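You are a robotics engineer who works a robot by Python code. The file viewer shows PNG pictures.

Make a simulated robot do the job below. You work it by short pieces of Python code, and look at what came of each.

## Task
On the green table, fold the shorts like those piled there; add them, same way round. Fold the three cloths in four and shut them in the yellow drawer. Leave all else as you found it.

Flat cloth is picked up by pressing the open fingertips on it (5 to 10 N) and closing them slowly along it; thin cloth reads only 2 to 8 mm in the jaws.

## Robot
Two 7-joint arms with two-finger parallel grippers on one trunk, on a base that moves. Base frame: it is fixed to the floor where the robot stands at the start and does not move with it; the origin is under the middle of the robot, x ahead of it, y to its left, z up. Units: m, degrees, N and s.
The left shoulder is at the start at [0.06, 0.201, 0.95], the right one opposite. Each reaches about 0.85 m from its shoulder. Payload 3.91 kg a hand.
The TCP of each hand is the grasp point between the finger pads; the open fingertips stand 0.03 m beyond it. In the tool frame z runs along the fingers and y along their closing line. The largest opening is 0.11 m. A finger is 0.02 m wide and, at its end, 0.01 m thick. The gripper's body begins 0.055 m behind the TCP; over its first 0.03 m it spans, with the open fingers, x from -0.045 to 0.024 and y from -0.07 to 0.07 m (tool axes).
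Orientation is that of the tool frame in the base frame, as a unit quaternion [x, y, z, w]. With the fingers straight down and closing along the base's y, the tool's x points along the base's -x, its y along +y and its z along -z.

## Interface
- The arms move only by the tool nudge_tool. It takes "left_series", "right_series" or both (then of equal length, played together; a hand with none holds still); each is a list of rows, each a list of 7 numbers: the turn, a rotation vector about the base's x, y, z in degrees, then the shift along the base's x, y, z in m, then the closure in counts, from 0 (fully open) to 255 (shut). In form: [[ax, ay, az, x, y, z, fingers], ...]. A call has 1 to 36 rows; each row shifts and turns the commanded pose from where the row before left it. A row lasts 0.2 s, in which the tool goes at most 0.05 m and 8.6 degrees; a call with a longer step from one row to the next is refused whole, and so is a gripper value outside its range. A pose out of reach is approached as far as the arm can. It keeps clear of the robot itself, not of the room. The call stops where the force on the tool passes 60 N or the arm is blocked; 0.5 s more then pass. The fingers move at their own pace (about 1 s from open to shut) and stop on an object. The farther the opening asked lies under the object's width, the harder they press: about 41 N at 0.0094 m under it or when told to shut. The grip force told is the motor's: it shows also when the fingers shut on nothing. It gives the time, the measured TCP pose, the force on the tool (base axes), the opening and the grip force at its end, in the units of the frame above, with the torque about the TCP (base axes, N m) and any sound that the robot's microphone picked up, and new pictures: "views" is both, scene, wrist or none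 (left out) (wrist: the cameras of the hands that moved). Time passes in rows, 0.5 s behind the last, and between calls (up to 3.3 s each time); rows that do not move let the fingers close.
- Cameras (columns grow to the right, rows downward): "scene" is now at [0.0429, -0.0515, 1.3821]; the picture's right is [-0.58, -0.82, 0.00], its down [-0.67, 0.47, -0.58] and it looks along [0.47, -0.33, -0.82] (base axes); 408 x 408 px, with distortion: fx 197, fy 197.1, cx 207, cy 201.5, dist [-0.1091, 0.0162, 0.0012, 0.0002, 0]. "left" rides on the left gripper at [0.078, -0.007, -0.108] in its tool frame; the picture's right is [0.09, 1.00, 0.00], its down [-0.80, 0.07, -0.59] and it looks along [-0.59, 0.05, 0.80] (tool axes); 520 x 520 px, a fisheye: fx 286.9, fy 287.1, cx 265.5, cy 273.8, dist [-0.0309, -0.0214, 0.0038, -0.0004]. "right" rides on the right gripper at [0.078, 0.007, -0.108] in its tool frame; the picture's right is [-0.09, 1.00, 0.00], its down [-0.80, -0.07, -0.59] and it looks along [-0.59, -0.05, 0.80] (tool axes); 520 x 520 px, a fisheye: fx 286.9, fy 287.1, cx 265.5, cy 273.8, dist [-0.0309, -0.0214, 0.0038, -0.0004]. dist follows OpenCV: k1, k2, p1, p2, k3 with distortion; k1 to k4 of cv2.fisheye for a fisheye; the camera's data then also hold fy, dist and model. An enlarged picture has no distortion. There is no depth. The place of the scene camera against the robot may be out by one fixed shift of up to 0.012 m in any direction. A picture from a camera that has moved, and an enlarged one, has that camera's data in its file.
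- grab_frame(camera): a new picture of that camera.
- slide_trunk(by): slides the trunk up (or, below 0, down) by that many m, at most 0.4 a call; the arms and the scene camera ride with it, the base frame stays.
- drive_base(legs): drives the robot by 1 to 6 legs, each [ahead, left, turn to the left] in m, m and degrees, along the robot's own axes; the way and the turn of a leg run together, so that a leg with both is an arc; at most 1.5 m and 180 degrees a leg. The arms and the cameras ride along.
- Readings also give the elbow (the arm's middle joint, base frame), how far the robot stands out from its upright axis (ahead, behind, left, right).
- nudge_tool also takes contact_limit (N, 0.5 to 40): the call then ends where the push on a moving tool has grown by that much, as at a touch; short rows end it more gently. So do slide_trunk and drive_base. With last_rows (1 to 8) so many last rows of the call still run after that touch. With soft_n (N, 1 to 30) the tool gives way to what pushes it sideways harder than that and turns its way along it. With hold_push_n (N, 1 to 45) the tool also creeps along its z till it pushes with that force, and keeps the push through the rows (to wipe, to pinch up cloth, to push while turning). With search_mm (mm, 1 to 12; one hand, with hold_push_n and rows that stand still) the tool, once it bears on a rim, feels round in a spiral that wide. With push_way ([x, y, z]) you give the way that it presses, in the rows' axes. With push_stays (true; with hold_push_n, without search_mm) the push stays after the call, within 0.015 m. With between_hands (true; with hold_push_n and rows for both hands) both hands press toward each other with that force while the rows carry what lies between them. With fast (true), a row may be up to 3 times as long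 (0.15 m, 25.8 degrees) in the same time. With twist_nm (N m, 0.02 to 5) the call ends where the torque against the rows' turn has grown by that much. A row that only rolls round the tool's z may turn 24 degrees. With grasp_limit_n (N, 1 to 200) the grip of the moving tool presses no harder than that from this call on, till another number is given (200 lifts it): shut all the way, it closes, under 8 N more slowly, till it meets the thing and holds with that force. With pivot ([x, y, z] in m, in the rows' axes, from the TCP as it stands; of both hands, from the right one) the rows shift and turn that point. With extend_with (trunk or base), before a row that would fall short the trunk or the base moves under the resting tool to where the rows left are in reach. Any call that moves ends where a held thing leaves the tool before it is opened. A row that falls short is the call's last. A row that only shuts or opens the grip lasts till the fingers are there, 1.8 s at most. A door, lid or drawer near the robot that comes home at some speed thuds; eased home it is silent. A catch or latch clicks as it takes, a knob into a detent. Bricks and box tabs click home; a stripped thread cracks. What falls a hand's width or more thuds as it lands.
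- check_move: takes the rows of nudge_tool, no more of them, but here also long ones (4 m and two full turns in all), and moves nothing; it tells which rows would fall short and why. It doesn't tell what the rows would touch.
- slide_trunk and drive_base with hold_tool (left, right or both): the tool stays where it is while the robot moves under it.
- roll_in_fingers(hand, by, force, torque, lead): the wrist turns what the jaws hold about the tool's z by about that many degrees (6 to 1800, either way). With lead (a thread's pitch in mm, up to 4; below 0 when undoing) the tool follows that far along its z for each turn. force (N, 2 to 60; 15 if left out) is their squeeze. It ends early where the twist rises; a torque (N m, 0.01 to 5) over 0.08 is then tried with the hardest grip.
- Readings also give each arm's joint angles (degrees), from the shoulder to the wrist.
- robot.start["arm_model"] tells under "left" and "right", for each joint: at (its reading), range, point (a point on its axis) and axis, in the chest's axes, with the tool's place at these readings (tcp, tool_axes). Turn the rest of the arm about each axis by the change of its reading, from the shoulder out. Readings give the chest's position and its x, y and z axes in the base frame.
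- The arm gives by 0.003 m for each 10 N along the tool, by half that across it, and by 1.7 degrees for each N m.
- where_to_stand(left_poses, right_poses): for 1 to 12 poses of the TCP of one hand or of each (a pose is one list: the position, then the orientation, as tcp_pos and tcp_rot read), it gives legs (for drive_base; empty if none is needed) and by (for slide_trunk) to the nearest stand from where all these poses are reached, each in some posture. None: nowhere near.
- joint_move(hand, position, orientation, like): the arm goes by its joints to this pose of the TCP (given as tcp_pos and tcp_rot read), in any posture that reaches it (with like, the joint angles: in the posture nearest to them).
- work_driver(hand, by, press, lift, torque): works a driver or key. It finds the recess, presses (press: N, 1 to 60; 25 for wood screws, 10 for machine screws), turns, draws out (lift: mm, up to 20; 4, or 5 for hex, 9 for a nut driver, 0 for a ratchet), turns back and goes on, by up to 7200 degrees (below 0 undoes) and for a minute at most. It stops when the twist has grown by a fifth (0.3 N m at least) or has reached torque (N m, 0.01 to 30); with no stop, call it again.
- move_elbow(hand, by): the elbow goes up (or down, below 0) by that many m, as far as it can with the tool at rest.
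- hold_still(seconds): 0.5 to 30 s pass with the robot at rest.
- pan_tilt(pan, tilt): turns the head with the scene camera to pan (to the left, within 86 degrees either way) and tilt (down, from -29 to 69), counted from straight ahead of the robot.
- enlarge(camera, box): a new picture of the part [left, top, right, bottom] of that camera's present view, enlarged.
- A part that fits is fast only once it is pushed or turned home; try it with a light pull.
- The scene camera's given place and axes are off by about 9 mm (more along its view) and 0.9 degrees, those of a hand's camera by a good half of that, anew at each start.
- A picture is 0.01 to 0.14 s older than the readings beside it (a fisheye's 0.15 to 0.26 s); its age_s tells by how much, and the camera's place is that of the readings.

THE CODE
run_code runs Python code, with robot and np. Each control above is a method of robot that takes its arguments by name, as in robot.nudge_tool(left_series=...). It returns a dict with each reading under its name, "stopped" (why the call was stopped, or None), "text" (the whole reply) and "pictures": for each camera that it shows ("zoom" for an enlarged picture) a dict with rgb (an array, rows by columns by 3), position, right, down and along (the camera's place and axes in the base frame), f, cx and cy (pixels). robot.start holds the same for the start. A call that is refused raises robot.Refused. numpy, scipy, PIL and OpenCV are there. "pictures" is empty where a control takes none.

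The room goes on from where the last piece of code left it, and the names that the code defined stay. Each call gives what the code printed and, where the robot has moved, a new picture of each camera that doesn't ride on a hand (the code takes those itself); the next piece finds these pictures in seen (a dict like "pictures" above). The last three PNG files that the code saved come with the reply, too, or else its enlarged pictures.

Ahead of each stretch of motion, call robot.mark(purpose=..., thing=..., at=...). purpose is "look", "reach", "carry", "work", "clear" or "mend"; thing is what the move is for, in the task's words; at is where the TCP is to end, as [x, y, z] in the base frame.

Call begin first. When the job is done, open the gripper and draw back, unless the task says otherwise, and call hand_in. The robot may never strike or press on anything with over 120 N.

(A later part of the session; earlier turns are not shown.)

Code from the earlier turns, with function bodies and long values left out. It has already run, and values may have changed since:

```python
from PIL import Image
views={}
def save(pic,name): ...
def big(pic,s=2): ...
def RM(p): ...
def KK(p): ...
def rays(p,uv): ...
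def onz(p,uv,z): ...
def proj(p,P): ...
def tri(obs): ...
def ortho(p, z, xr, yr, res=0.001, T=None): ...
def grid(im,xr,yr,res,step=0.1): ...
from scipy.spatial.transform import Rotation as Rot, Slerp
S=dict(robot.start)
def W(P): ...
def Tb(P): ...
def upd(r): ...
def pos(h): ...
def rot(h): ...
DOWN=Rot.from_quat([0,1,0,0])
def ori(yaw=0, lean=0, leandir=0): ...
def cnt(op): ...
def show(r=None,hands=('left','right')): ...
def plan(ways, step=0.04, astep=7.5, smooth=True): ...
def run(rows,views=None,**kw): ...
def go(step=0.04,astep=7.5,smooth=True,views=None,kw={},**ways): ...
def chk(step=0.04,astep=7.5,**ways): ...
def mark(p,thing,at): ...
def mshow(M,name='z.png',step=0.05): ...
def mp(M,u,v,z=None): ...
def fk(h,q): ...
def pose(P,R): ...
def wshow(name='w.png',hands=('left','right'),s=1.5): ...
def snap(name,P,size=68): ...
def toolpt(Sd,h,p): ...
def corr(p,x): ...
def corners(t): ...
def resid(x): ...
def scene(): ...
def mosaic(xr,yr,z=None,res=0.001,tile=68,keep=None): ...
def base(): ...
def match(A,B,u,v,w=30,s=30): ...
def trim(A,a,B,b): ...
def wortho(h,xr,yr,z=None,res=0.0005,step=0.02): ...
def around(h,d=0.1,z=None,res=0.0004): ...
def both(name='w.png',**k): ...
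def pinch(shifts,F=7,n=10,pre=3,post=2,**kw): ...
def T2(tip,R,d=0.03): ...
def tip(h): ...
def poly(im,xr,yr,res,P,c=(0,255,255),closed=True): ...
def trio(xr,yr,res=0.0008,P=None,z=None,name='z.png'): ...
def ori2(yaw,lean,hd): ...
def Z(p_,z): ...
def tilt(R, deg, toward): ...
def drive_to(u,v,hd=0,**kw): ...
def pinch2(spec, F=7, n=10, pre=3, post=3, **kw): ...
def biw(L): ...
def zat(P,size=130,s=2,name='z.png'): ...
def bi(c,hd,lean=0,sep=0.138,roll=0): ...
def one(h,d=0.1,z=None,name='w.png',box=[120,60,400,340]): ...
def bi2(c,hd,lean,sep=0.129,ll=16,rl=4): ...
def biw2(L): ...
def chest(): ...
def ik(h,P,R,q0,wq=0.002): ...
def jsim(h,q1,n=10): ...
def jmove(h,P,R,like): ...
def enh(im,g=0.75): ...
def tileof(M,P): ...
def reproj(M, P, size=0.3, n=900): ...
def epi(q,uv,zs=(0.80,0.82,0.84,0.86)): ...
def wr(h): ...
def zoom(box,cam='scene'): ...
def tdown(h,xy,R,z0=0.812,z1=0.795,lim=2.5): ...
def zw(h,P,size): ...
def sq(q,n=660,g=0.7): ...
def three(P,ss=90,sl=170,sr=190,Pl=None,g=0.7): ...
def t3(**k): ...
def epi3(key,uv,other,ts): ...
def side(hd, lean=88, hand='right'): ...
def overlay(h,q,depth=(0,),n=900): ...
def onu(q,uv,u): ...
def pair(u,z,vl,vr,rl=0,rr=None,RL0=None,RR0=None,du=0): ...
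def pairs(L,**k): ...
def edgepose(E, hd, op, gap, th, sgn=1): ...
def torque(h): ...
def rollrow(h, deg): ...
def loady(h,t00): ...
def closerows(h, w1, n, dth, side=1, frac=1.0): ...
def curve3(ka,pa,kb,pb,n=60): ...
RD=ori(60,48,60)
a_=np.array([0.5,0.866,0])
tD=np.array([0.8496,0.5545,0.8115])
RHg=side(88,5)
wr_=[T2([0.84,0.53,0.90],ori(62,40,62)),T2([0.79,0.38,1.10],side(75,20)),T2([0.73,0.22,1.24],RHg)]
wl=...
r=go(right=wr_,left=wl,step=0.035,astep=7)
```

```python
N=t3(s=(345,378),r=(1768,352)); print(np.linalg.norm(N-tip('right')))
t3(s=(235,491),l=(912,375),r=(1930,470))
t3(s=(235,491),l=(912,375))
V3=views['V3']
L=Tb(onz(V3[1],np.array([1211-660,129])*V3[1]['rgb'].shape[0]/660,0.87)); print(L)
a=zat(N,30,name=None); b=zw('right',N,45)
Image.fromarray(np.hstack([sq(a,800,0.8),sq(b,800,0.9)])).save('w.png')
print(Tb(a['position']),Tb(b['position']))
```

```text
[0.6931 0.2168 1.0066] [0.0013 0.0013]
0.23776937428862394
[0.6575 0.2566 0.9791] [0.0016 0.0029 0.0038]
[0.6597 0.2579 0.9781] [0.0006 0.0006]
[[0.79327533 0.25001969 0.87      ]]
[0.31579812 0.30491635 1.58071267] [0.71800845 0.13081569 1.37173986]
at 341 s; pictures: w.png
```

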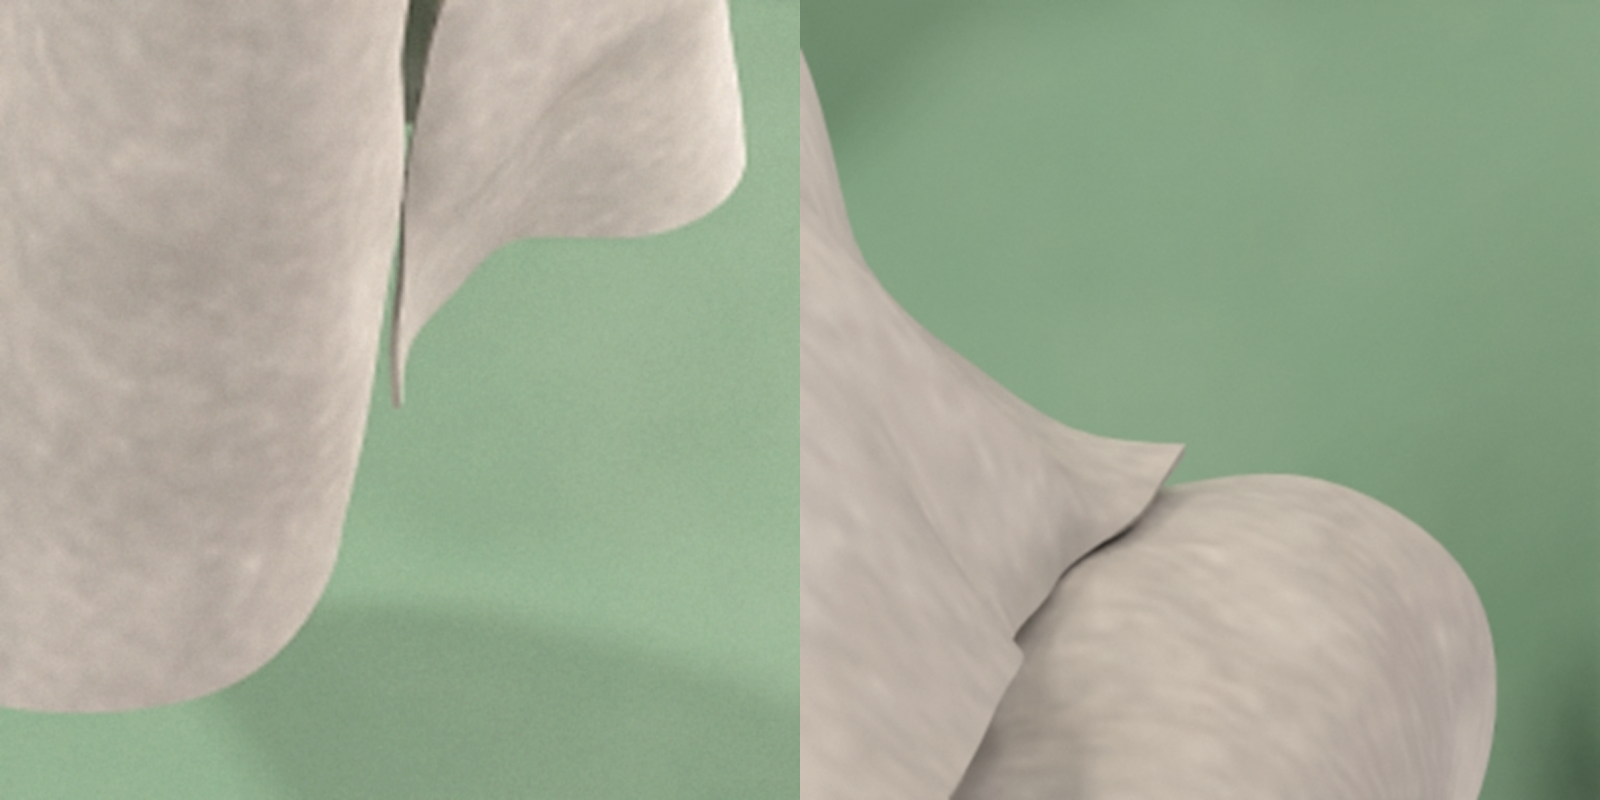

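```python
mark('reach','white cloth',[0.70,0.38,1.015])
RH2=ori(-7)
wr_=[T2([0.73,0.22,1.2415],ori(40,2,40)),T2([0.73,0.22,1.2415],RH2)]
wl=[T2([0.695,0.41,1.007],side(-75,82)),T2([0.705,0.35,1.014],side(-75,82))+(cnt(0.022),)]
print(chk(0.03,6,right=wr_,left=wl))
r=go(right=wr_,left=wl,step=0.03,astep=6); show(r)
r=upd(robot.hold_still(seconds=1.0))
V=three([0.73,0.257,1.007],ss=60,sl=200,sr=90,g=1.0)
```

```text
every row is in reach
left pos [0.6979 0.3777 1.0189] z [ 0.26 -0.96 -0.14] y [ 0.97  0.26 -0.  ] F [ 0.1  0.3 -0.2] open 0.0216 grip 0.1 q [25.1, 46.1, 10.8, 117.4, 77.6, 56.6, -165.2]
right pos [0.7307 0.2197 1.2708] z [-0. -0. -1.] y [ 0.12  0.99 -0.  ] F [-0.8 -0.3 -0.5] open 0.0019 grip 41.3 q [-27.8, 26.6, 1.8, 67.8, -18.3, 95.6, 36.1]
t 344.9 base [0.263 0.307] -13.6 chest z 1.1385 out [0.52, 0.29, 0.46, 0.31]
NOTE: ["left joints allow a turn about the tool's z of: [10.0, -340.0]", "right joints allow a turn about the tool's z of: [150.0, -220.0]"]
at 346 s; pictures: scene, z.png
```

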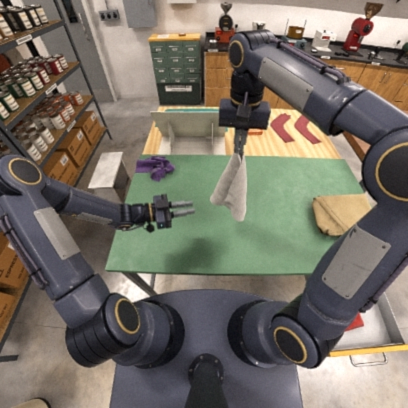

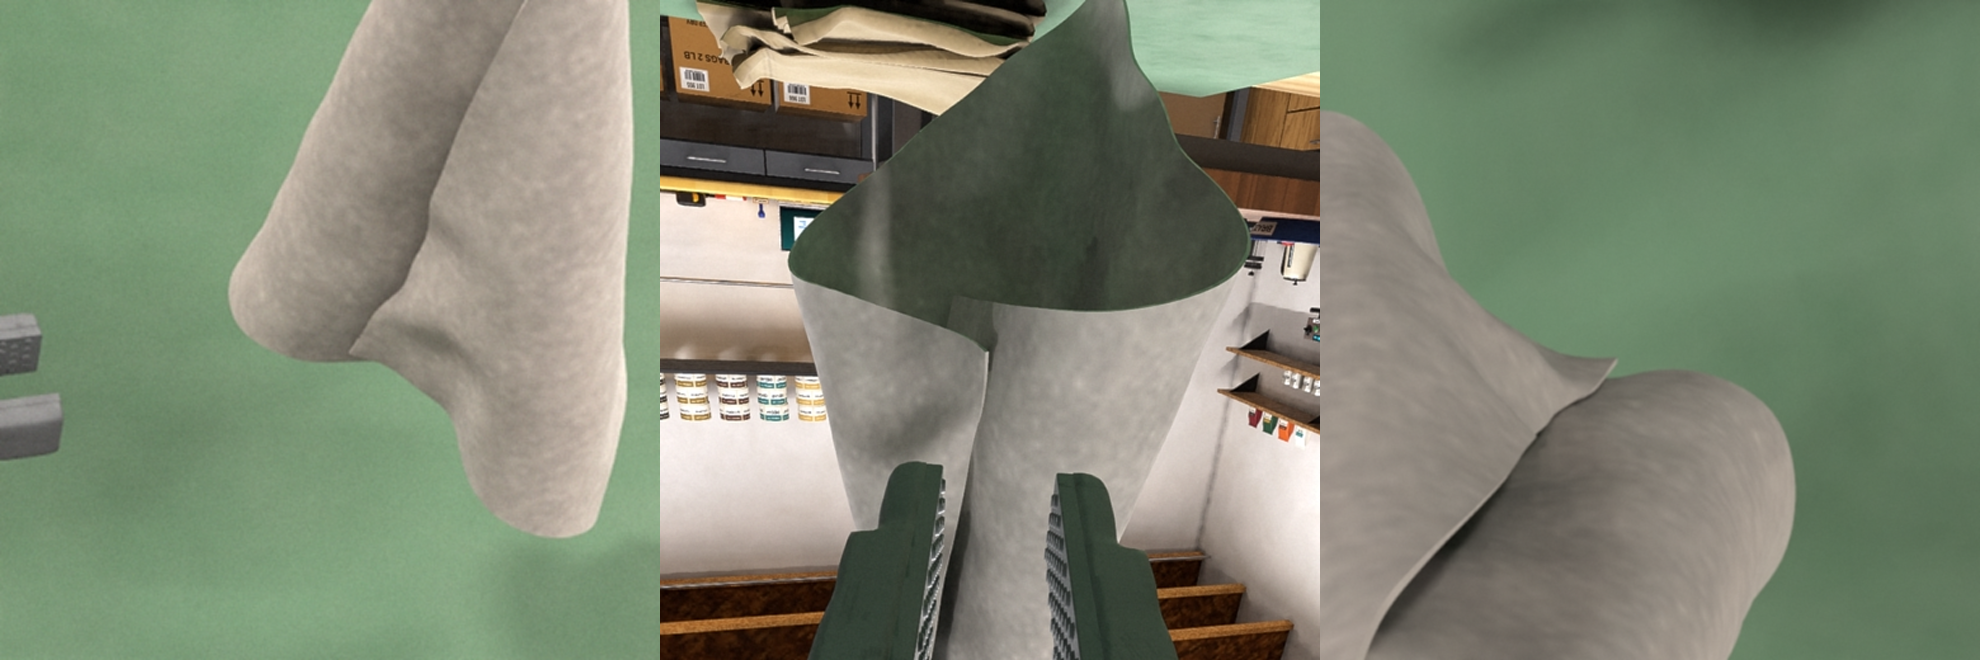

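```python
N=t3(s=(350,353),l=(988,350),r=(1617,358)); t3(l=(988,350),r=(1617,358)); t3(s=(350,353),l=(988,350))
print('wing1 lower edge'); c=curve3('s',[(350,360),(320,360),(290,355),(255,338),(235,315)],'l',[(950,298),(1000,304),(1100,311),(1170,305),(1225,285),(1250,250)])
print('flap lower edge'); c=curve3('s',[(375,360),(410,385),(445,410),(470,480)],'l',[(988,350),(950,330),(880,305),(800,278),(790,260)])
print('flap upper edge'); c=curve3('s',[(375,315),(400,290),(425,240),(440,180)],'r',[(1617,358),(1600,392),(1555,415),(1520,460),(1450,535),(1380,620)])
```

```text
[0.7283 0.2519 0.9962] [0.0026 0.0004 0.0027]
[0.7281 0.2544 0.9956] [0.0006 0.0006]
[0.7287 0.2494 0.9961] [0.0002 0.0002]
wing1 lower edge
(350, 360) [1010.  305.] [0.7351 0.2481 0.9825] 0.0001
(320, 360) [1021.  305.] [0.7356 0.2582 0.9816] 0.0001
(290, 355) [1042.  307.] [0.7389 0.2684 0.9804] 0.0002
(255, 338) [1081.  310.] [0.7464 0.2801 0.9795] 0.0
(235, 315) [1130.  308.] [0.7579 0.2868 0.9775] 0.0002
flap lower edge
(375, 360) [975. 343.] [0.7263 0.2411 0.9954] 0.0002
(410, 385) [941. 327.] [0.7175 0.2297 0.9927] 0.0002
(445, 410) [909. 315.] [0.7086 0.2186 0.9911] 0.0002
(470, 480) [838. 291.] [0.6853 0.2116 0.9855] 0.0
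flap upper edge
(375, 315) [1569.  408.] [0.7336 0.2419 1.0105] 0.0002
(400, 290) [1539.  436.] [0.7355 0.2344 1.0216] 0.0002
(425, 240) [1512.  469.] [0.7343 0.2286 1.0492] 0.0002
(440, 180) [1507.  473.] [0.725  0.2286 1.0898] 0.0001
at 346 s; pictures: none, as the robot has not moved
```

```python
RL=side(-75,82); g_=np.array([0.7275,0.2365,1.0005]); d_=np.array([np.cos(np.radians(-75)),np.sin(np.radians(-75)),0])
mark('reach','white cloth',list(T2(g_,RL)[0]))
wl=[T2([0.708,0.29,1.003],RL)+(cnt(0.023),),T2(g_-d_*0.024-[0,0,0.002],RL),T2(g_,RL)]
r=go(left=wl,step=[0.02,0.009,0.006],smooth=False); show(r,('left',)); print(tip('left'))
V=three([0.728,0.245,1.002],ss=36,sl=130,sr=50,g=1.0)
```

```text
left pos [0.7194 0.2655 1.0048] z [ 0.26 -0.96 -0.14] y [ 0.97  0.26 -0.  ] F [-0.1  0.3 -0.2] open 0.0216 grip 0.1 q [36.0, 70.1, 46.0, 112.9, 78.2, 20.8, -172.9]
t 349.3 base [0.263 0.307] -13.6 chest z 1.1383 out [0.52, 0.29, 0.49, 0.31]
NOTE: ["left joints allow a turn about the tool's z of: [130.0, -340.0]"]
[0.72708363 0.23676344 1.0007291 ]
at 350 s; pictures: scene, z.png
```

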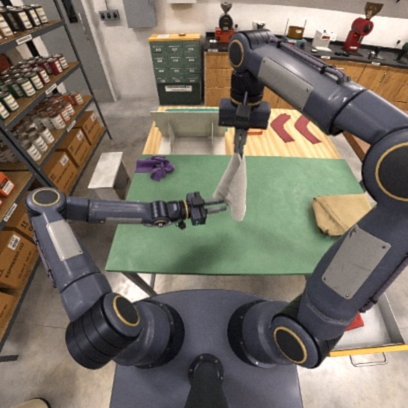

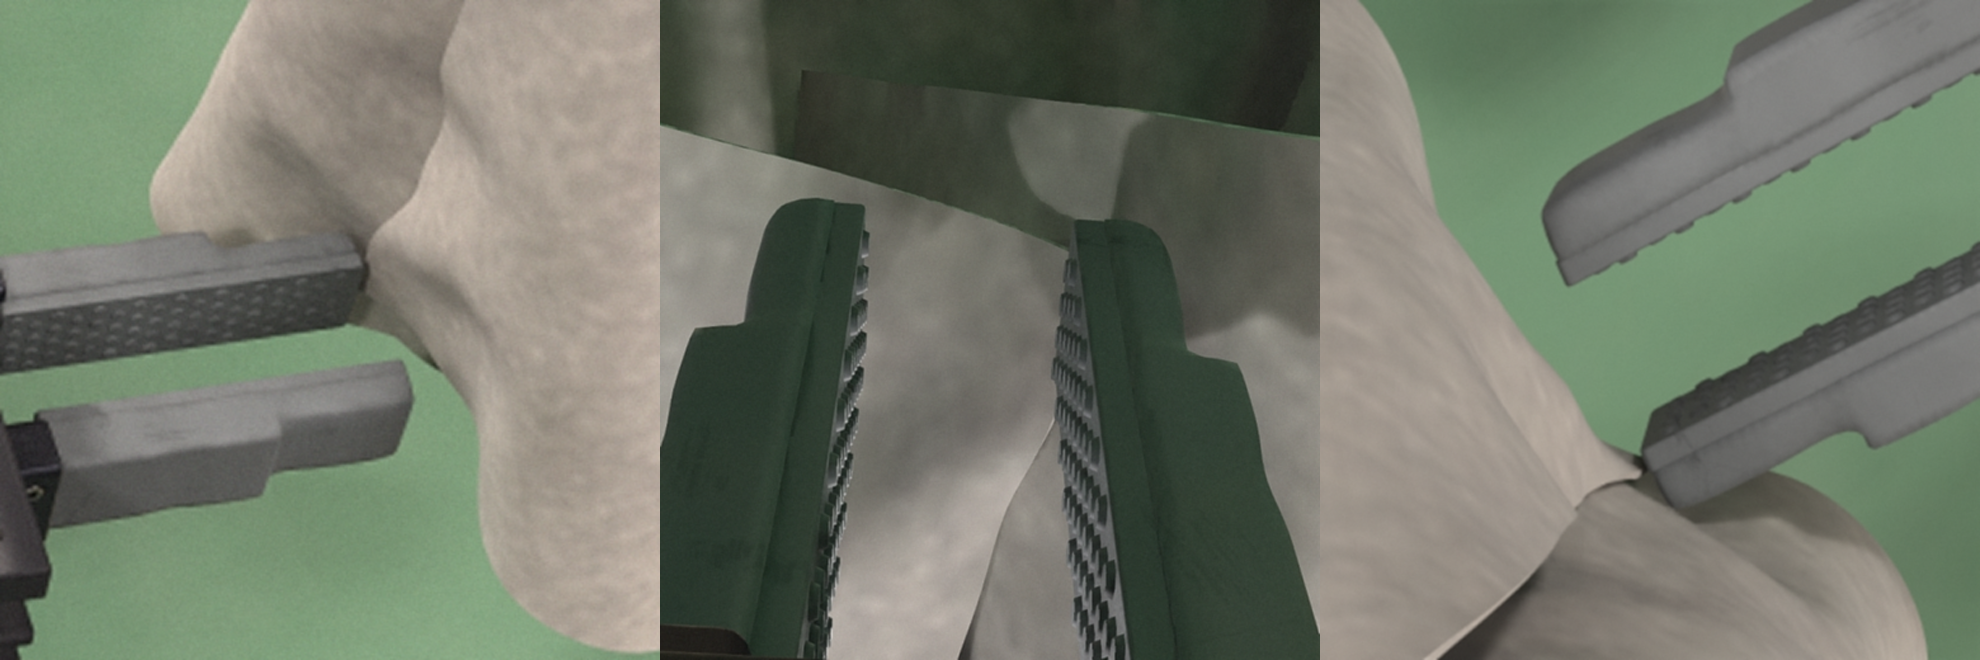

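```python
n_=np.array([-d_[1],d_[0],0]); t1=tip('left')
mark('mend','white cloth',list(T2(t1-d_*0.012+n_*0.014,RL)[0]))
r=go(left=[T2(t1-d_*0.010+n_*0.003,RL),T2(t1-d_*0.012+n_*0.014,RL)],step=0.006,smooth=False); show(r,('left',)); print(tip('left'))
V=three([0.738,0.245,1.002],ss=36,sl=130,sr=50,g=1.0)
```

```text
left pos [0.7298 0.2806 1.0053] z [ 0.26 -0.96 -0.14] y [0.97 0.26 0.  ] F [-0.   0.1  0. ] open 0.0216 grip 0.1 q [38.1, 69.4, 47.0, 111.3, 68.2, 20.9, -163.4]
t 350.9 base [0.263 0.307] -13.6 chest z 1.1376 out [0.52, 0.29, 0.5, 0.31]
NOTE: ["left joints allow a turn about the tool's z of: [130.0, -340.0]"]
[0.73747867 0.25193095 1.00108247]
at 352 s; pictures: scene, z.png
```

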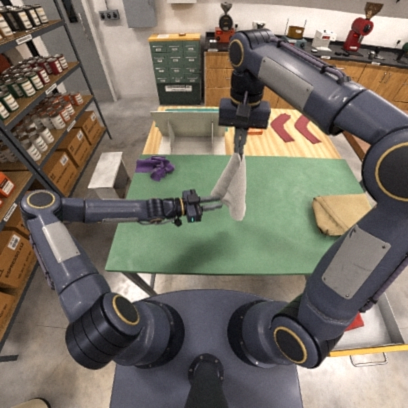

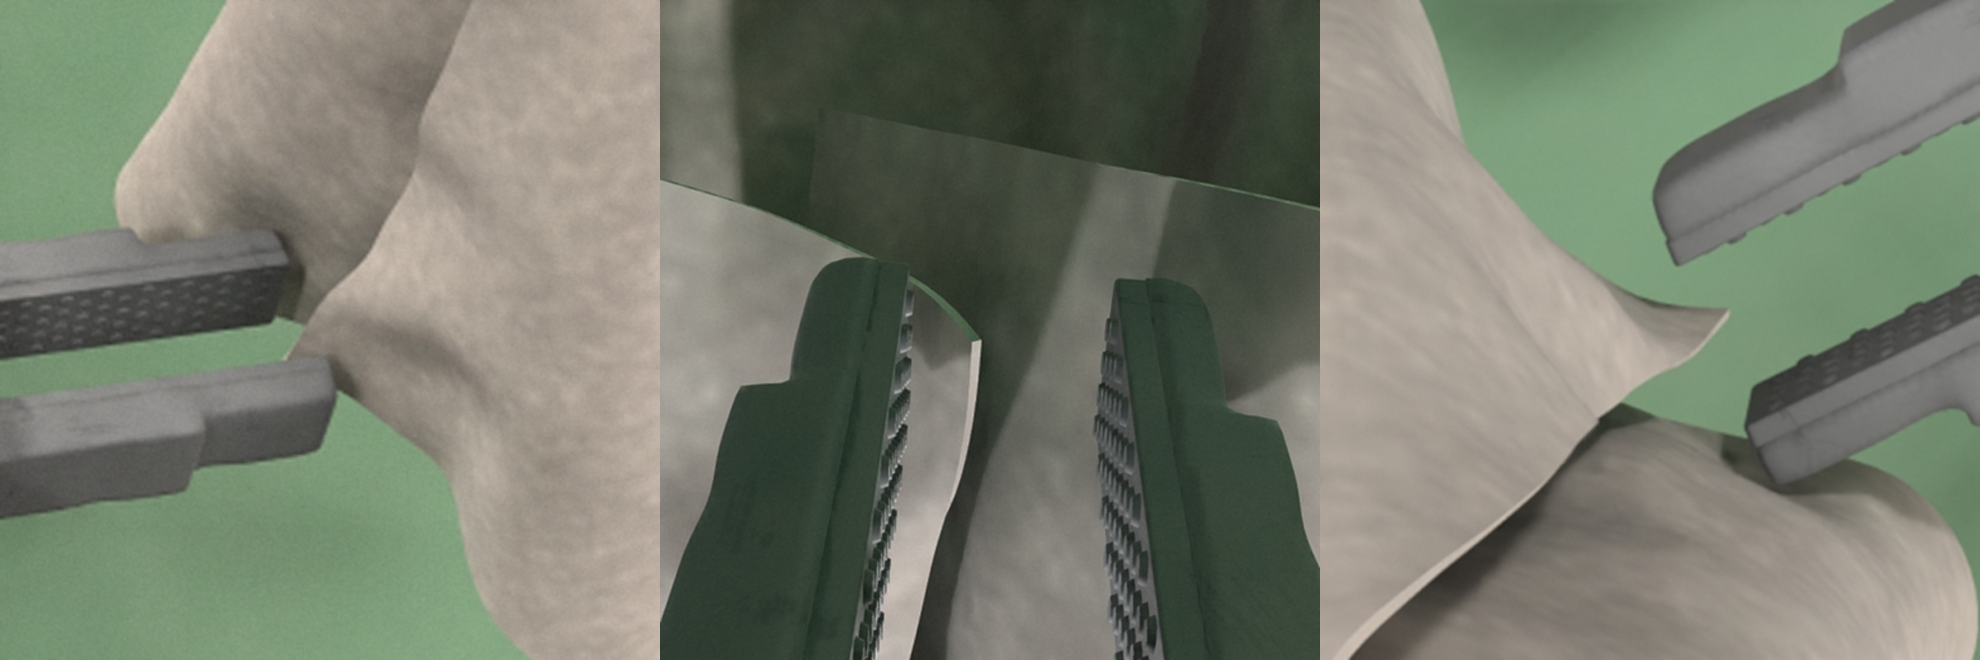

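```python
t1=tip('left'); g_=t1+d_*0.018+n_*0.001+[0,0,0.002]
mark('reach','white cloth',list(T2(g_,RL)[0]))
r=go(left=[T2(g_,RL)],step=0.005,smooth=False); show(r,('left',)); print(tip('left'))
V=three([0.742,0.24,1.002],ss=36,sl=130,sr=50,g=1.0)
```

```text
left pos [0.7353 0.2633 1.0065] z [ 0.26 -0.96 -0.14] y [0.97 0.26 0.01] F [ 0.3 -0.2 -0.3] open 0.0216 grip 0.1 q [38.8, 74.8, 51.9, 109.7, 61.7, 14.8, -159.4]
t 352.8 base [0.263 0.307] -13.6 chest z 1.14 out [0.52, 0.29, 0.5, 0.31]
NOTE: ["left joints allow a turn about the tool's z of: [130.0, -340.0]"]
[0.74303585 0.23466343 1.00219179]
at 353 s; pictures: scene, z.png
```

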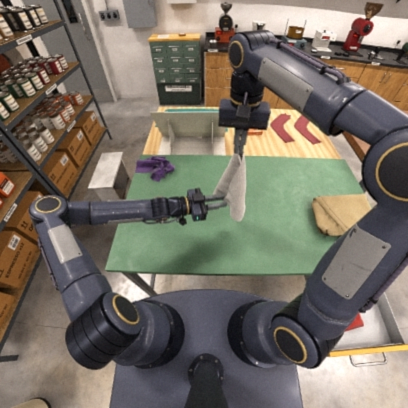

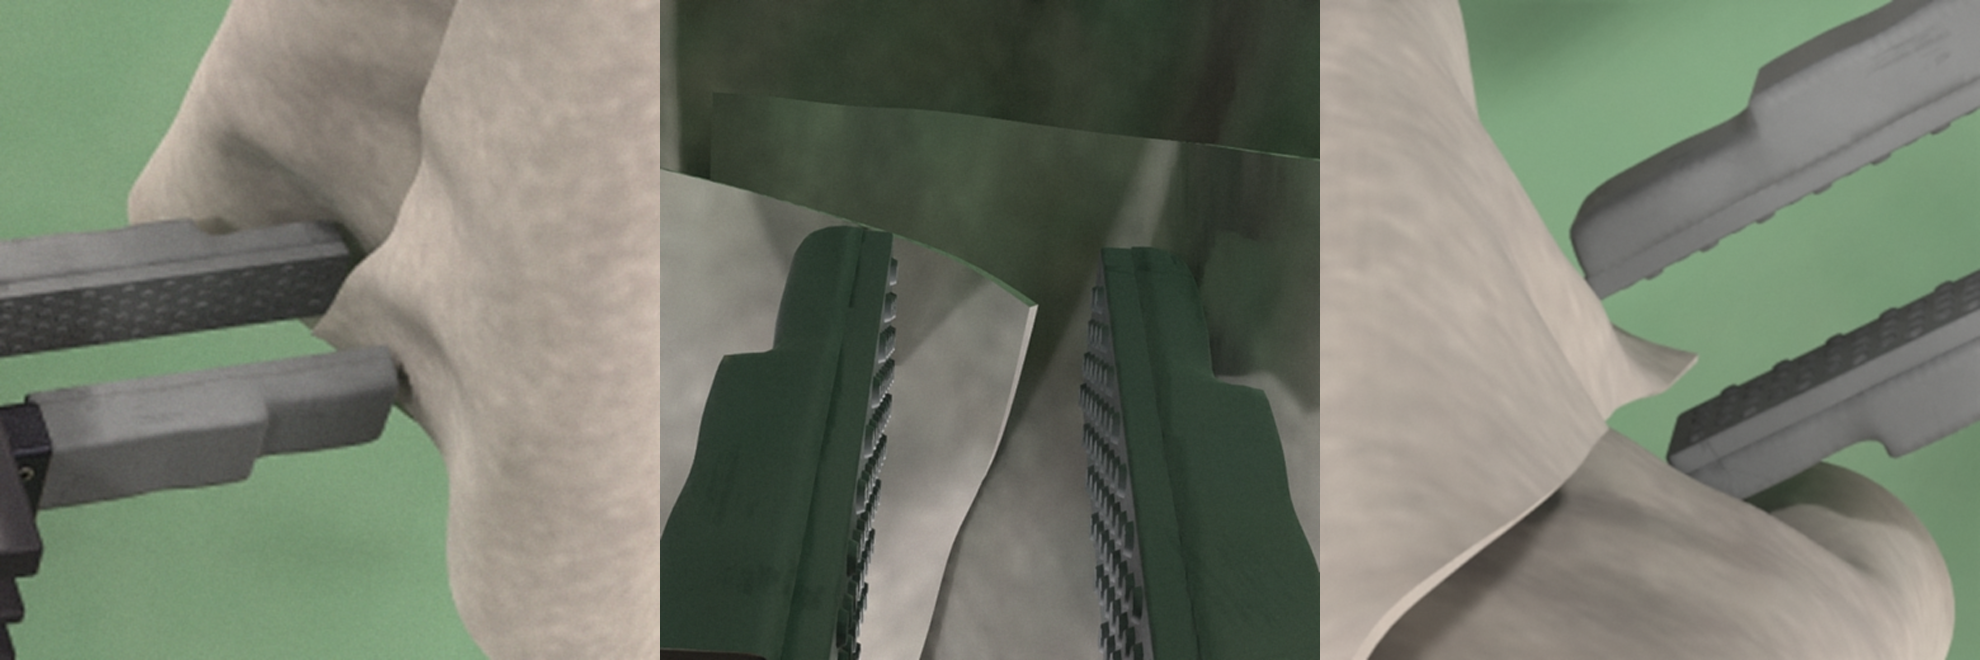

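```python
g2=g_+d_*0.004+n_*0.001
r=go(left=[T2(g2,RL)+(cnt(0.013),),T2(g2,RL)+(255,),T2(g2,RL)+(255,)],step=0.005,smooth=False); show(r,('left',)); print(tip('left'),np.linalg.norm(tip('left')-tip('right')))
V=three([0.742,0.24,1.002],ss=36,sl=130,sr=50,g=1.0)
```

```text
left pos [0.738  0.26   1.0076] z [ 0.26 -0.96 -0.14] y [ 0.97  0.26 -0.01] F [0.2 0.1 0.1] open 0.0016 grip 41.1 q [38.6, 75.5, 52.9, 109.1, 59.3, 14.2, -156.1]
t 354.3 base [0.263 0.307] -13.6 chest z 1.1382 out [0.52, 0.29, 0.5, 0.31]
NOTE: ["left joints allow a turn about the tool's z of: [130.0, -340.0]"]
[0.7456696  0.23125831 1.00346761] 0.2385922865594229
at 355 s; pictures: scene, z.png
```

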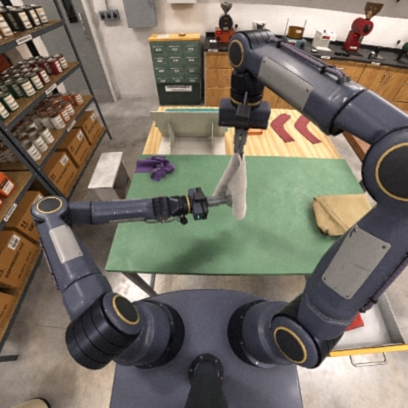

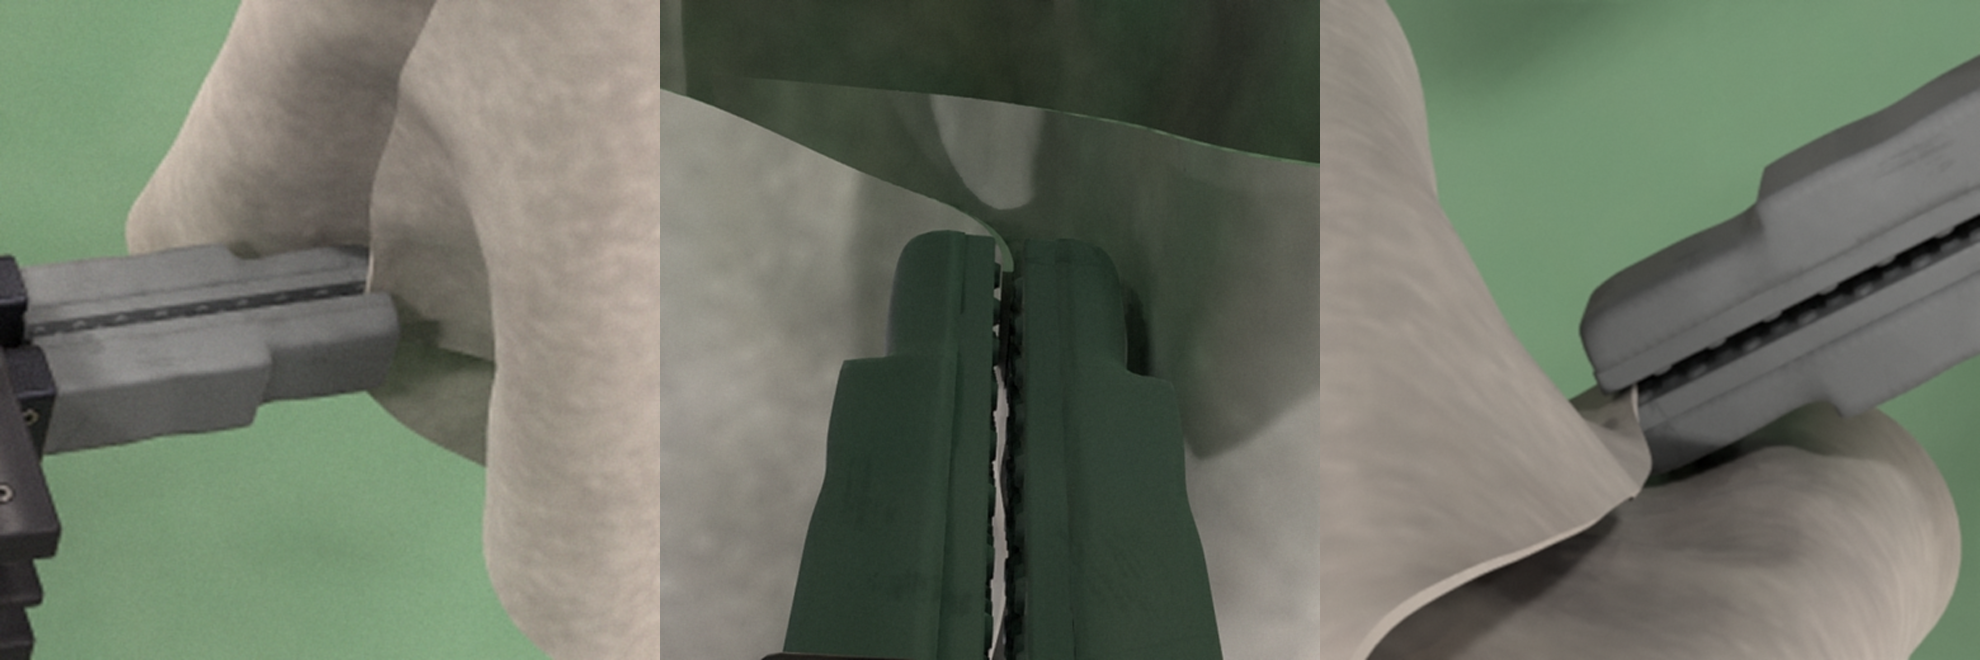

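```python
RLw=side(-90,5); RRw=ori(-90,45,90)
def swing(dist,midE,RL1,RR1,n=5,sgn=1,late=1.0):
    tl,tr=tip('left'),tip('right'); m0=(tl+tr)/2; d0=(tl-tr); L0=np.linalg.norm(d0); d0/=L0; d1=np.array([0,1.,0])
    sl=Slerp([0,1],Rot.concatenate([rot('left'),RL1])); sr=Slerp([0,1],Rot.concatenate([rot('right'),RR1]))
    ang=np.arccos(d0@d1); wl=[];wr_=[]
    for i in range(1,n+1):
        s=i/n; d=(np.sin((1-s)*ang)*d0+np.sin(s*ang)*d1)/np.sin(ang); m=m0+(np.array(midE)-m0)*s; L=dist
        wl.append(T2(m+d*L/2,sl(s))); wr_.append(T2(m-d*L/2,sr(s)))
    return wl,wr_
wl,wr_=swing(0.228,[0.72,0.27,1.15],RLw,RRw)
t=chk(0.03,5,left=wl,right=wr_); print(t)
if t.startswith('every'):
    mark('work','white cloth',list(wl[-1][0]))
    r=go(left=wl,right=wr_,step=0.025,astep=4.5); show(r)
    V=three([0.72,0.27,1.02],ss=130,sl=300,sr=300,g=0.9)
```

```text
every row is in reach
left pos [0.7195 0.3874 1.1801] z [ 0.   -0.09 -1.  ] y [ 1. -0.  0.] F [ 0.3 -0.   0.1] open 0.0016 grip 40.6 q [-26.4, 24.6, -2.6, 86.1, -12.8, 75.7, -62.3]
right pos [0.7189 0.1352 1.171 ] z [ 0.    0.71 -0.71] y [ 1. -0.  0.] F [-1.1 -0.2 -0.5] open 0.0019 grip 41.1 q [-1.8, 18.3, -10.8, 93.5, 29.3, 74.4, 71.9]
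t 360.7 base [0.263 0.307] -13.6 chest z 1.1382 out [0.51, 0.29, 0.32, 0.38]
NOTE: ["left joints allow a turn about the tool's z of: [120.0, -290.0]", "right joints allow a turn about the tool's z of: [110.0, -320.0]"]
at 361 s; pictures: scene, z.png
```

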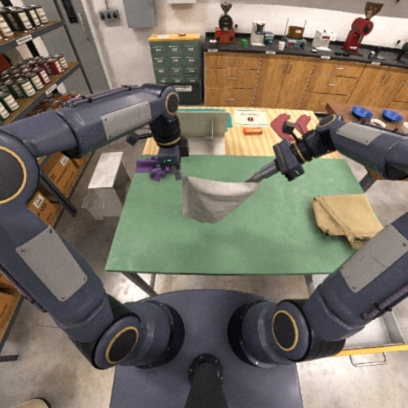

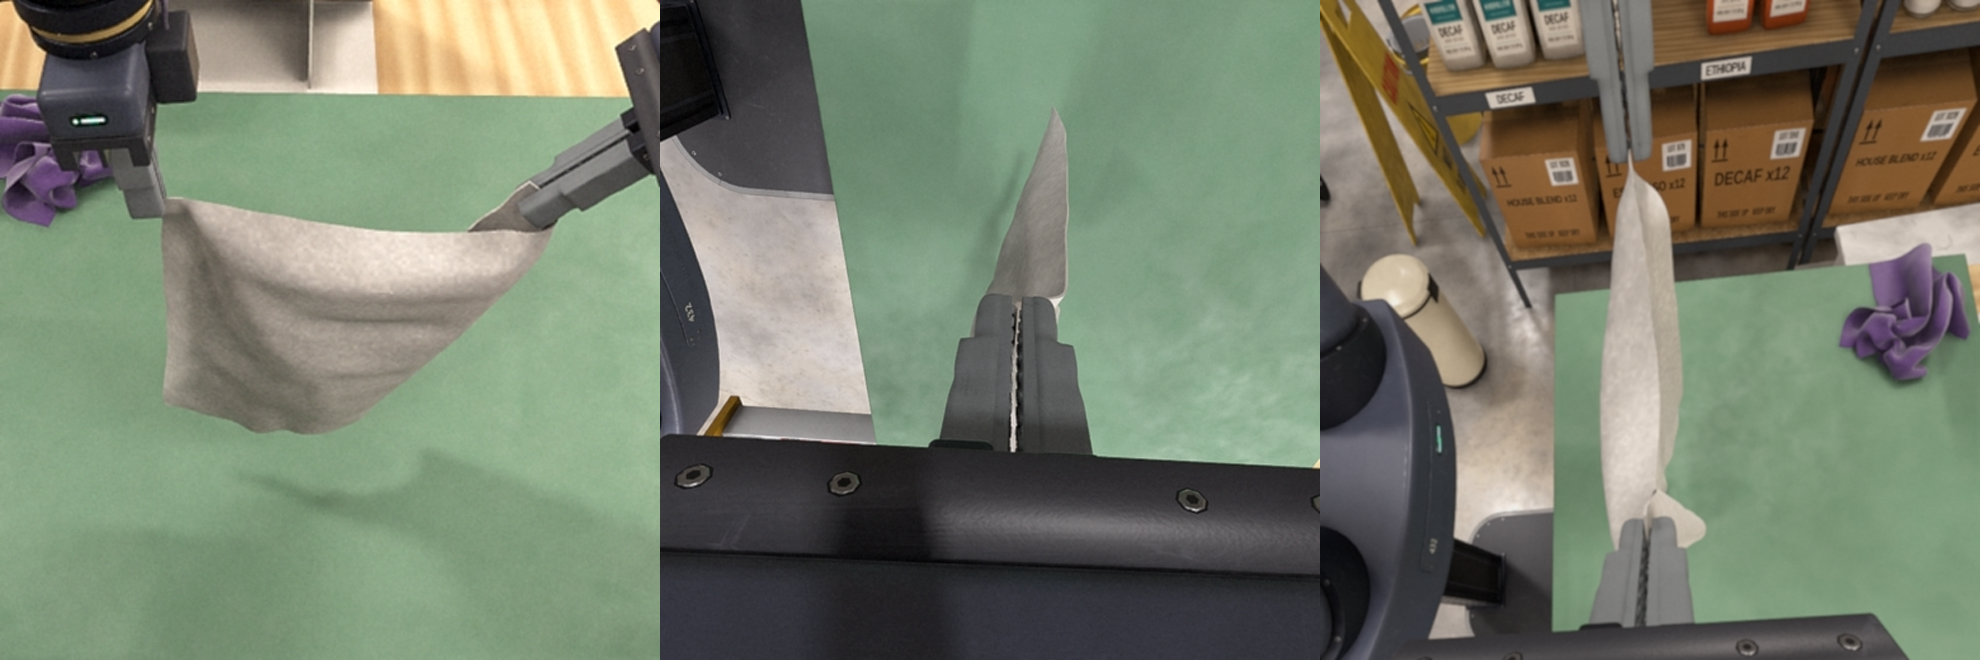

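```python
a=zat(tip('right')+[0,0.02,-0.01],40,name=None); b=zw('right',tip('right')+[0,0.02,-0.01],150); c=zat([0.72,0.27,0.98],80,name=None)
Image.fromarray(np.hstack([sq(a,660,1.0),sq(b,660,1.1),sq(c,660,1.0)])).save('w.png')
t3(s=(164,402),l=(1054,108))
V3=views['V3']
for uv in [(164,402),(255,432),(335,432),(360,410)]:
    print(Tb(onu(V3[0],np.array(uv)*V3[0]['rgb'].shape[0]/660,0.725)))
```

```text
[0.7439 0.4004 0.8852] [0.0009 0.0009]
[[0.61231635 0.55517058 0.91509882]]
[[0.62904764 0.48547973 0.86682708]]
[[0.64474428 0.42009853 0.86651963]]
[[0.64911603 0.40188888 0.90210057]]
at 361 s; pictures: w.png
```

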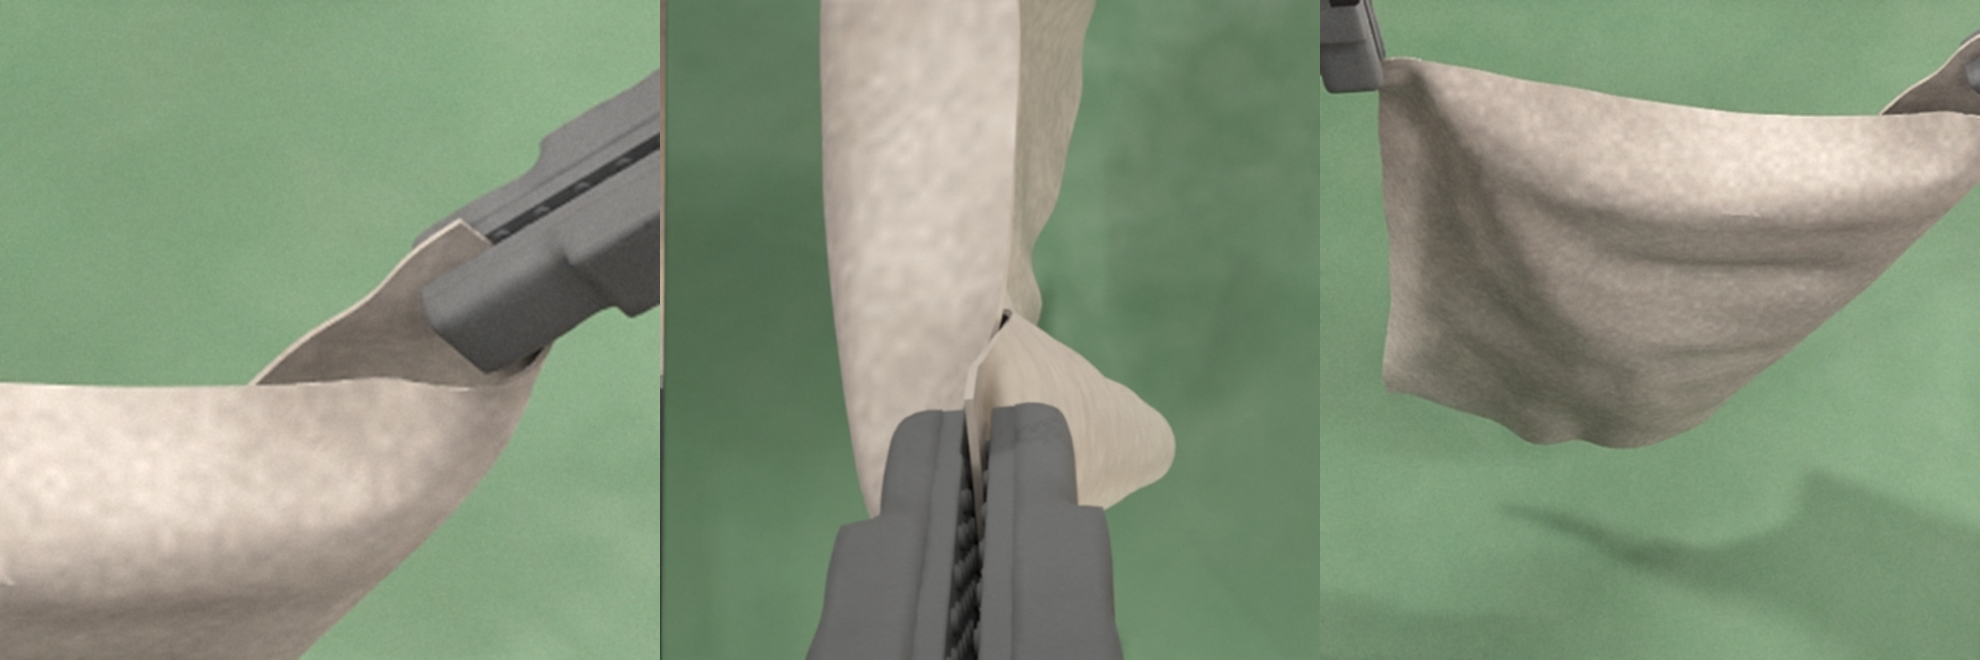

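```python
q0=np.array(S['right_joint angles'])
def track(h,poses,q0,wq=0.004):
    q=np.array(q0,float); out=[]
    for P,R in poses:
        q,e,pts=ik(h,P,R,q,wq); out.append((q,e,pts))
    return out
for tp in ([0.72,0.156,1.15],[0.72,0.05,1.15],[0.72,0.156,0.81],[0.62,0.05,1.1]):
  for lean,ld in ((0,0),(30,90),(30,0),(30,180),(30,-90)):
    best=None
    poses=[T2(tp,ori(y,lean,ld)) for y in range(-100,-281,-15)]
    o=track('right',poses,q0)
    ok=[y for y,(q,e,p) in zip(range(-100,-281,-15),o) if e<0.02]
    i=len(ok)-1
    print(tp,lean,ld,ok[-1] if ok else None,o[i][0],o[i][2][3].round(2))
```

```text
[0.72, 0.156, 1.15] 0 0 -205 [ -63.   70. -109.   88.   53.   98.  170.] [0.47 0.33 1.34]
[0.72, 0.156, 1.15] 30 90 -205 [-53.  44. -86.  91.  52.  92. 170.] [0.46 0.2  1.43]
[0.72, 0.156, 1.15] 30 0 -220 [ -76.   81. -122.  114.   75.   80.  170.] [0.4  0.39 1.3 ]
[0.72, 0.156, 1.15] 30 180 -175 [-38.  50. -53.  61.  16. 112. 170.] [0.53 0.18 1.4 ]
[0.72, 0.156, 1.15] 30 -90 -205 [ -65.   94. -123.   85.   50.  100.  170.] [0.47 0.4  1.22]
[0.72, 0.05, 1.15] 0 0 -220 [ -51.   67. -113.   88.   52.   97.  170.] [0.52 0.29 1.34]
[0.72, 0.05, 1.15] 30 90 -220 [-37.  48. -94.  84.  55. 104. 170.] [0.53 0.17 1.4 ]
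[0.72, 0.05, 1.15] 30 0 -280 [114. -65.  59. 114.  71.  73. 170.] [0.45 0.32 1.37]
[0.72, 0.05, 1.15] 30 180 -190 [-30.  49. -61.  61.  12. 111. 170.] [0.54 0.15 1.39]
[0.72, 0.05, 1.15] 30 -90 -220 [ -55.   92. -128.   91.   53.   92.  170.] [0.52 0.37 1.22]
[0.72, 0.156, 0.81] 0 0 -280 [-46.  86. -66. 109.  90.  49. 170.] [0.56 0.33 1.24]
[0.72, 0.156, 0.81] 30 90 -280 [-24.  77. -57. 104.  90.  65. 170.] [0.63 0.2  1.26]
[0.72, 0.156, 0.81] 30 0 -280 [ 58. 101.  66. 123.  32. -86. 170.] [ 0.5  -0.14  0.98]
[0.72, 0.156, 0.81] 30 180 -190 [-30.  88. -59.  71.  44.  79. 170.] [0.62 0.26 1.21]
[0.72, 0.156, 0.81] 30 -90 -280 [-34.  72. -24.  93. 146. -43. 108.] [0.59 0.24 1.3 ]
[0.62, 0.05, 1.1] 0 0 -235 [ -59.   73. -121.  113.   52.   91.  170.] [0.49 0.33 1.33]
[0.62, 0.05, 1.1] 30 90 -235 [ -47.   45. -103.  108.   48.   95.  170.] [0.49 0.19 1.42]
[0.62, 0.05, 1.1] 30 0 -250 [105. -66.  51. 135.  70.  70. 170.] [0.41 0.34 1.37]
[0.62, 0.05, 1.1] 30 180 -220 [ -48.   68. -101.   93.   31.  104.  170.] [0.53 0.28 1.34]
[0.62, 0.05, 1.1] 30 -90 -235 [ -60.  107. -135.  116.   58.   94.  170.] [0.49 0.4  1.14]
at 361 s; pictures: none, as the robot has not moved
```

```python
print({k:S[k] for k in S if 'trunk' in k})
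tr=tip('right'); tl=tip('left')
def twistpath(tp,lean,ld,lean2,ld2,yend=-270):
    w=[]
    for y in np.linspace(-120,yend,6):
        s=min(1,(-90-y)/60)
        Rl=Slerp([0,1],Rot.concatenate([ori(0,45,90)*DOWN.inv(),ori(0,lean,ld)*DOWN.inv()]))(s)
        w.append(T2(tr+(np.array(tp)-tr)*s,Rl*ori(y)))
    w.append(T2(tp,ori(yend,lean2,ld2)))
    return w
for tp in ([0.72,0.156,1.13],[0.85,0.156,1.13],[0.85,0.0,1.13]):
    for lean,ld in ((0,0),(45,30),(60,30),(70,20)):
        w=twistpath(tp,lean,ld,20,0)
        print(tp,lean,ld,chk(0.05,8,right=w)[:260].replace('\n',' '))
```

```text
{'trunk travel left (down, up)': [-0.583, 0.007]}
[0.72, 0.156, 1.13] 0 0 right hand would fall short: row 19, 20, 21, 22, 23, 24, 25 (row 19: joint 6, 7 at its end (1 is at the shoulder); short by 0.001 m and 8.0 degrees; another posture of the arm reaches the last pose; with extend_with the robot looks for a place from which the r
[0.72, 0.156, 1.13] 45 30 right hand would fall short: row 20, 21, 22, 23, 24, 25, 26, 27 (row 20: joint 7 at its end (1 is at the shoulder); short by 0.0 m and 3.0 degrees; another posture of the arm reaches the last pose; with extend_with the robot looks for a place from which the ro
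[0.72, 0.156, 1.13] 60 30 every row is in reach
[0.72, 0.156, 1.13] 70 20 every row is in reach
[0.85, 0.156, 1.13] 0 0 right hand would fall short: row 16, 17, 18, 19, 20, 21, 22, 23, 24, 25 (row 16: joint 6, 7 at its end (1 is at the shoulder); short by 0.001 m and 4.0 degrees; another posture of the arm reaches the last pose; with extend_with the robot looks for a place from
[0.85, 0.156, 1.13] 45 30 right hand would fall short: row 19, 20, 21, 22, 23, 24, 25, 26, 27 (row 19: joint 7 at its end (1 is at the shoulder); short by 0.0 m and 5.0 degrees; another posture of the arm reaches the last pose; with extend_with the robot looks for a place from which th
[0.85, 0.156, 1.13] 60 30 every row is in reach
[0.85, 0.156, 1.13] 70 20 every row is in reach
[0.85, 0.0, 1.13] 0 0 right hand would fall short: row 18, 19, 20, 21, 22, 23, 24, 25 (row 18: joint 6, 7 at its end (1 is at the shoulder); short by 0.001 m and 4.0 degrees; another posture of the arm reaches the last pose; with extend_with the robot looks for a place from which t
[0.85, 0.0, 1.13] 45 30 right hand would fall short: row 21, 22, 23, 24, 25, 26, 27 (row 21: joint 7 at its end (1 is at the shoulder); short by 0.001 m and 7.0 degrees; another posture of the arm reaches the last pose; with extend_with the robot looks for a place from which the rows
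[0.85, 0.0, 1.13] 60 30 right hand would fall short: row 23, 24, 25, 26, 27, 28, 29 (row 23: joint 7 at its end (1 is at the shoulder); short by 0.0 m and 7.0 degrees; another posture of the arm reaches the last pose; with extend_with the robot looks for a place from which the rows a
[0.85, 0.0, 1.13] 70 20 every row is in reach
at 361 s; pictures: scene
```

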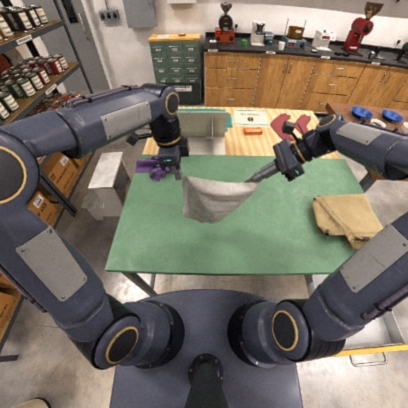

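```python
def twist2(tp,lean,ld,Rend):
    w=[]
    for y in np.linspace(-120,-270,6):
        s=min(1,(-90-y)/60)
        Rl=Slerp([0,1],Rot.concatenate([ori(0,45,90)*DOWN.inv(),ori(0,lean,ld)*DOWN.inv()]))(s)
        w.append(T2(tr+(np.array(tp)-tr)*s,Rl*ori(y)))
    w.append(T2(tp,Rend)); return w
for Rend in (ori(90,10,60),ori(90,25,20)):
  for lean,ld in ((60,30),(55,30),(60,45)):
    tp=np.array([0.70,0.158,1.13]); w=twist2(tp,lean,ld,Rend)
    wl=[T2(tl+(tp+[0,0.228,0]-tl)*min(1,(i+1)/2),RLw) for i in range(7)]
    L=[(0.72,1.04),(0.84,0.92),(0.76,0.89),(0.672,0.806)]
    w2=w+[T2([u,0.158,z],Rend) for u,z in L]; wl2=wl+[T2([u,0.386,z],RLw) for u,z in L]
    rows=plan(dict(left=wl2,right=w2),0.08,10)
    print(lean,ld,len(rows['left']),robot.check_move(left_series=rows['left'],right_series=rows['right'])['text'][:250] if len(rows['left'])<=36 else chk(0.05,7,left=wl2,right=w2)[:250])
```

```text
60 30 30 every row is in reach
55 30 29 right hand would fall short: row 18, 19, 20, 21, 22, 23, 24, 25, 26, 27, 28, 29 (row 18: joint 7 at its end (1 is at the shoulder); short by 0.001 m and 6.0 degrees; another posture of the arm reaches the last pose; with extend_with the robot looks f
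60 45 29 right hand would fall short: row 17, 18, 19, 20, 21, 22, 23, 24, 25, 26, 27, 28, 29 (row 17: joint 7 at its end (1 is at the shoulder); short by 0.002 m and 4.0 degrees; another posture of the arm reaches the last pose; with extend_with the robot loo
60 30 28 every row is in reach
55 30 28 right hand would fall short: row 19, 20, 21, 22, 23, 24 (row 19: joint 7 at its end (1 is at the shoulder); short by 0.003 m and 8.0 degrees; another posture of the arm reaches the last pose; with extend_with the robot looks for a place from which th
60 45 28 right hand would fall short: row 18, 19, 20, 21, 22, 23, 24, 25 (row 18: joint 7 at its end (1 is at the shoulder); short by 0.001 m and 12.0 degrees; another posture of the arm reaches the last pose; with extend_with the robot looks for a place from
at 361 s; pictures: scene
```

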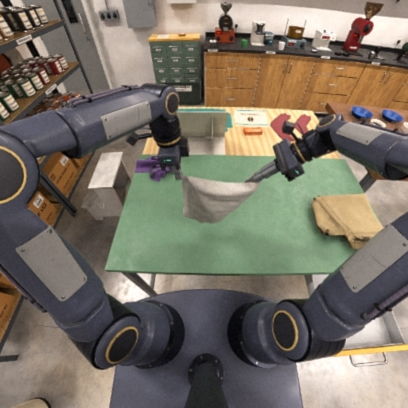

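```python
RRw=ori(90,10,60); tp=np.array([0.70,0.158,1.13]); w=twist2(tp,65,24,RRw)
wl=[T2(tl+(tp+[0,0.228,0]-tl)*min(1,(i+1)/2),RLw) for i in range(7)]
rows=plan(dict(left=wl,right=w),0.03,7.5); print(len(rows['left']))
t=robot.check_move(left_series=rows['left'],right_series=rows['right'])['text']; print(t)
if t.startswith('every'):
    mark('mend','white cloth',list(w[-1][0]))
    r=run(rows); show(r)
    V=three([0.70,0.27,1.0],ss=120,sl=300,sr=300,g=0.9)
```

```text
33
every row is in reach
left pos [0.7001 0.3877 1.1602] z [-0.   -0.08 -1.  ] y [ 1. -0. -0.] F [-0.   0.1  0. ] open 0.0016 grip 40.7 q [-26.9, 22.8, -2.6, 92.6, -13.6, 71.6, -60.5]
right pos [0.6982 0.1533 1.159 ] z [ 0.09  0.15 -0.98] y [-1.    0.01 -0.09] F [-1.  -0.4  0. ] open 0.0019 grip 40.8 q [42.2, 46.4, 91.9, 99.9, 122.7, -91.1, 145.7]
t 371.0 base [0.263 0.307] -13.6 chest z 1.1385 out [0.49, 0.29, 0.32, 0.51]
NOTE: ["left joints allow a turn about the tool's z of: [120.0, -300.0]", "right joints allow a turn about the tool's z of: [50.0, -320.0]"]
at 371 s; pictures: scene, z.png
```

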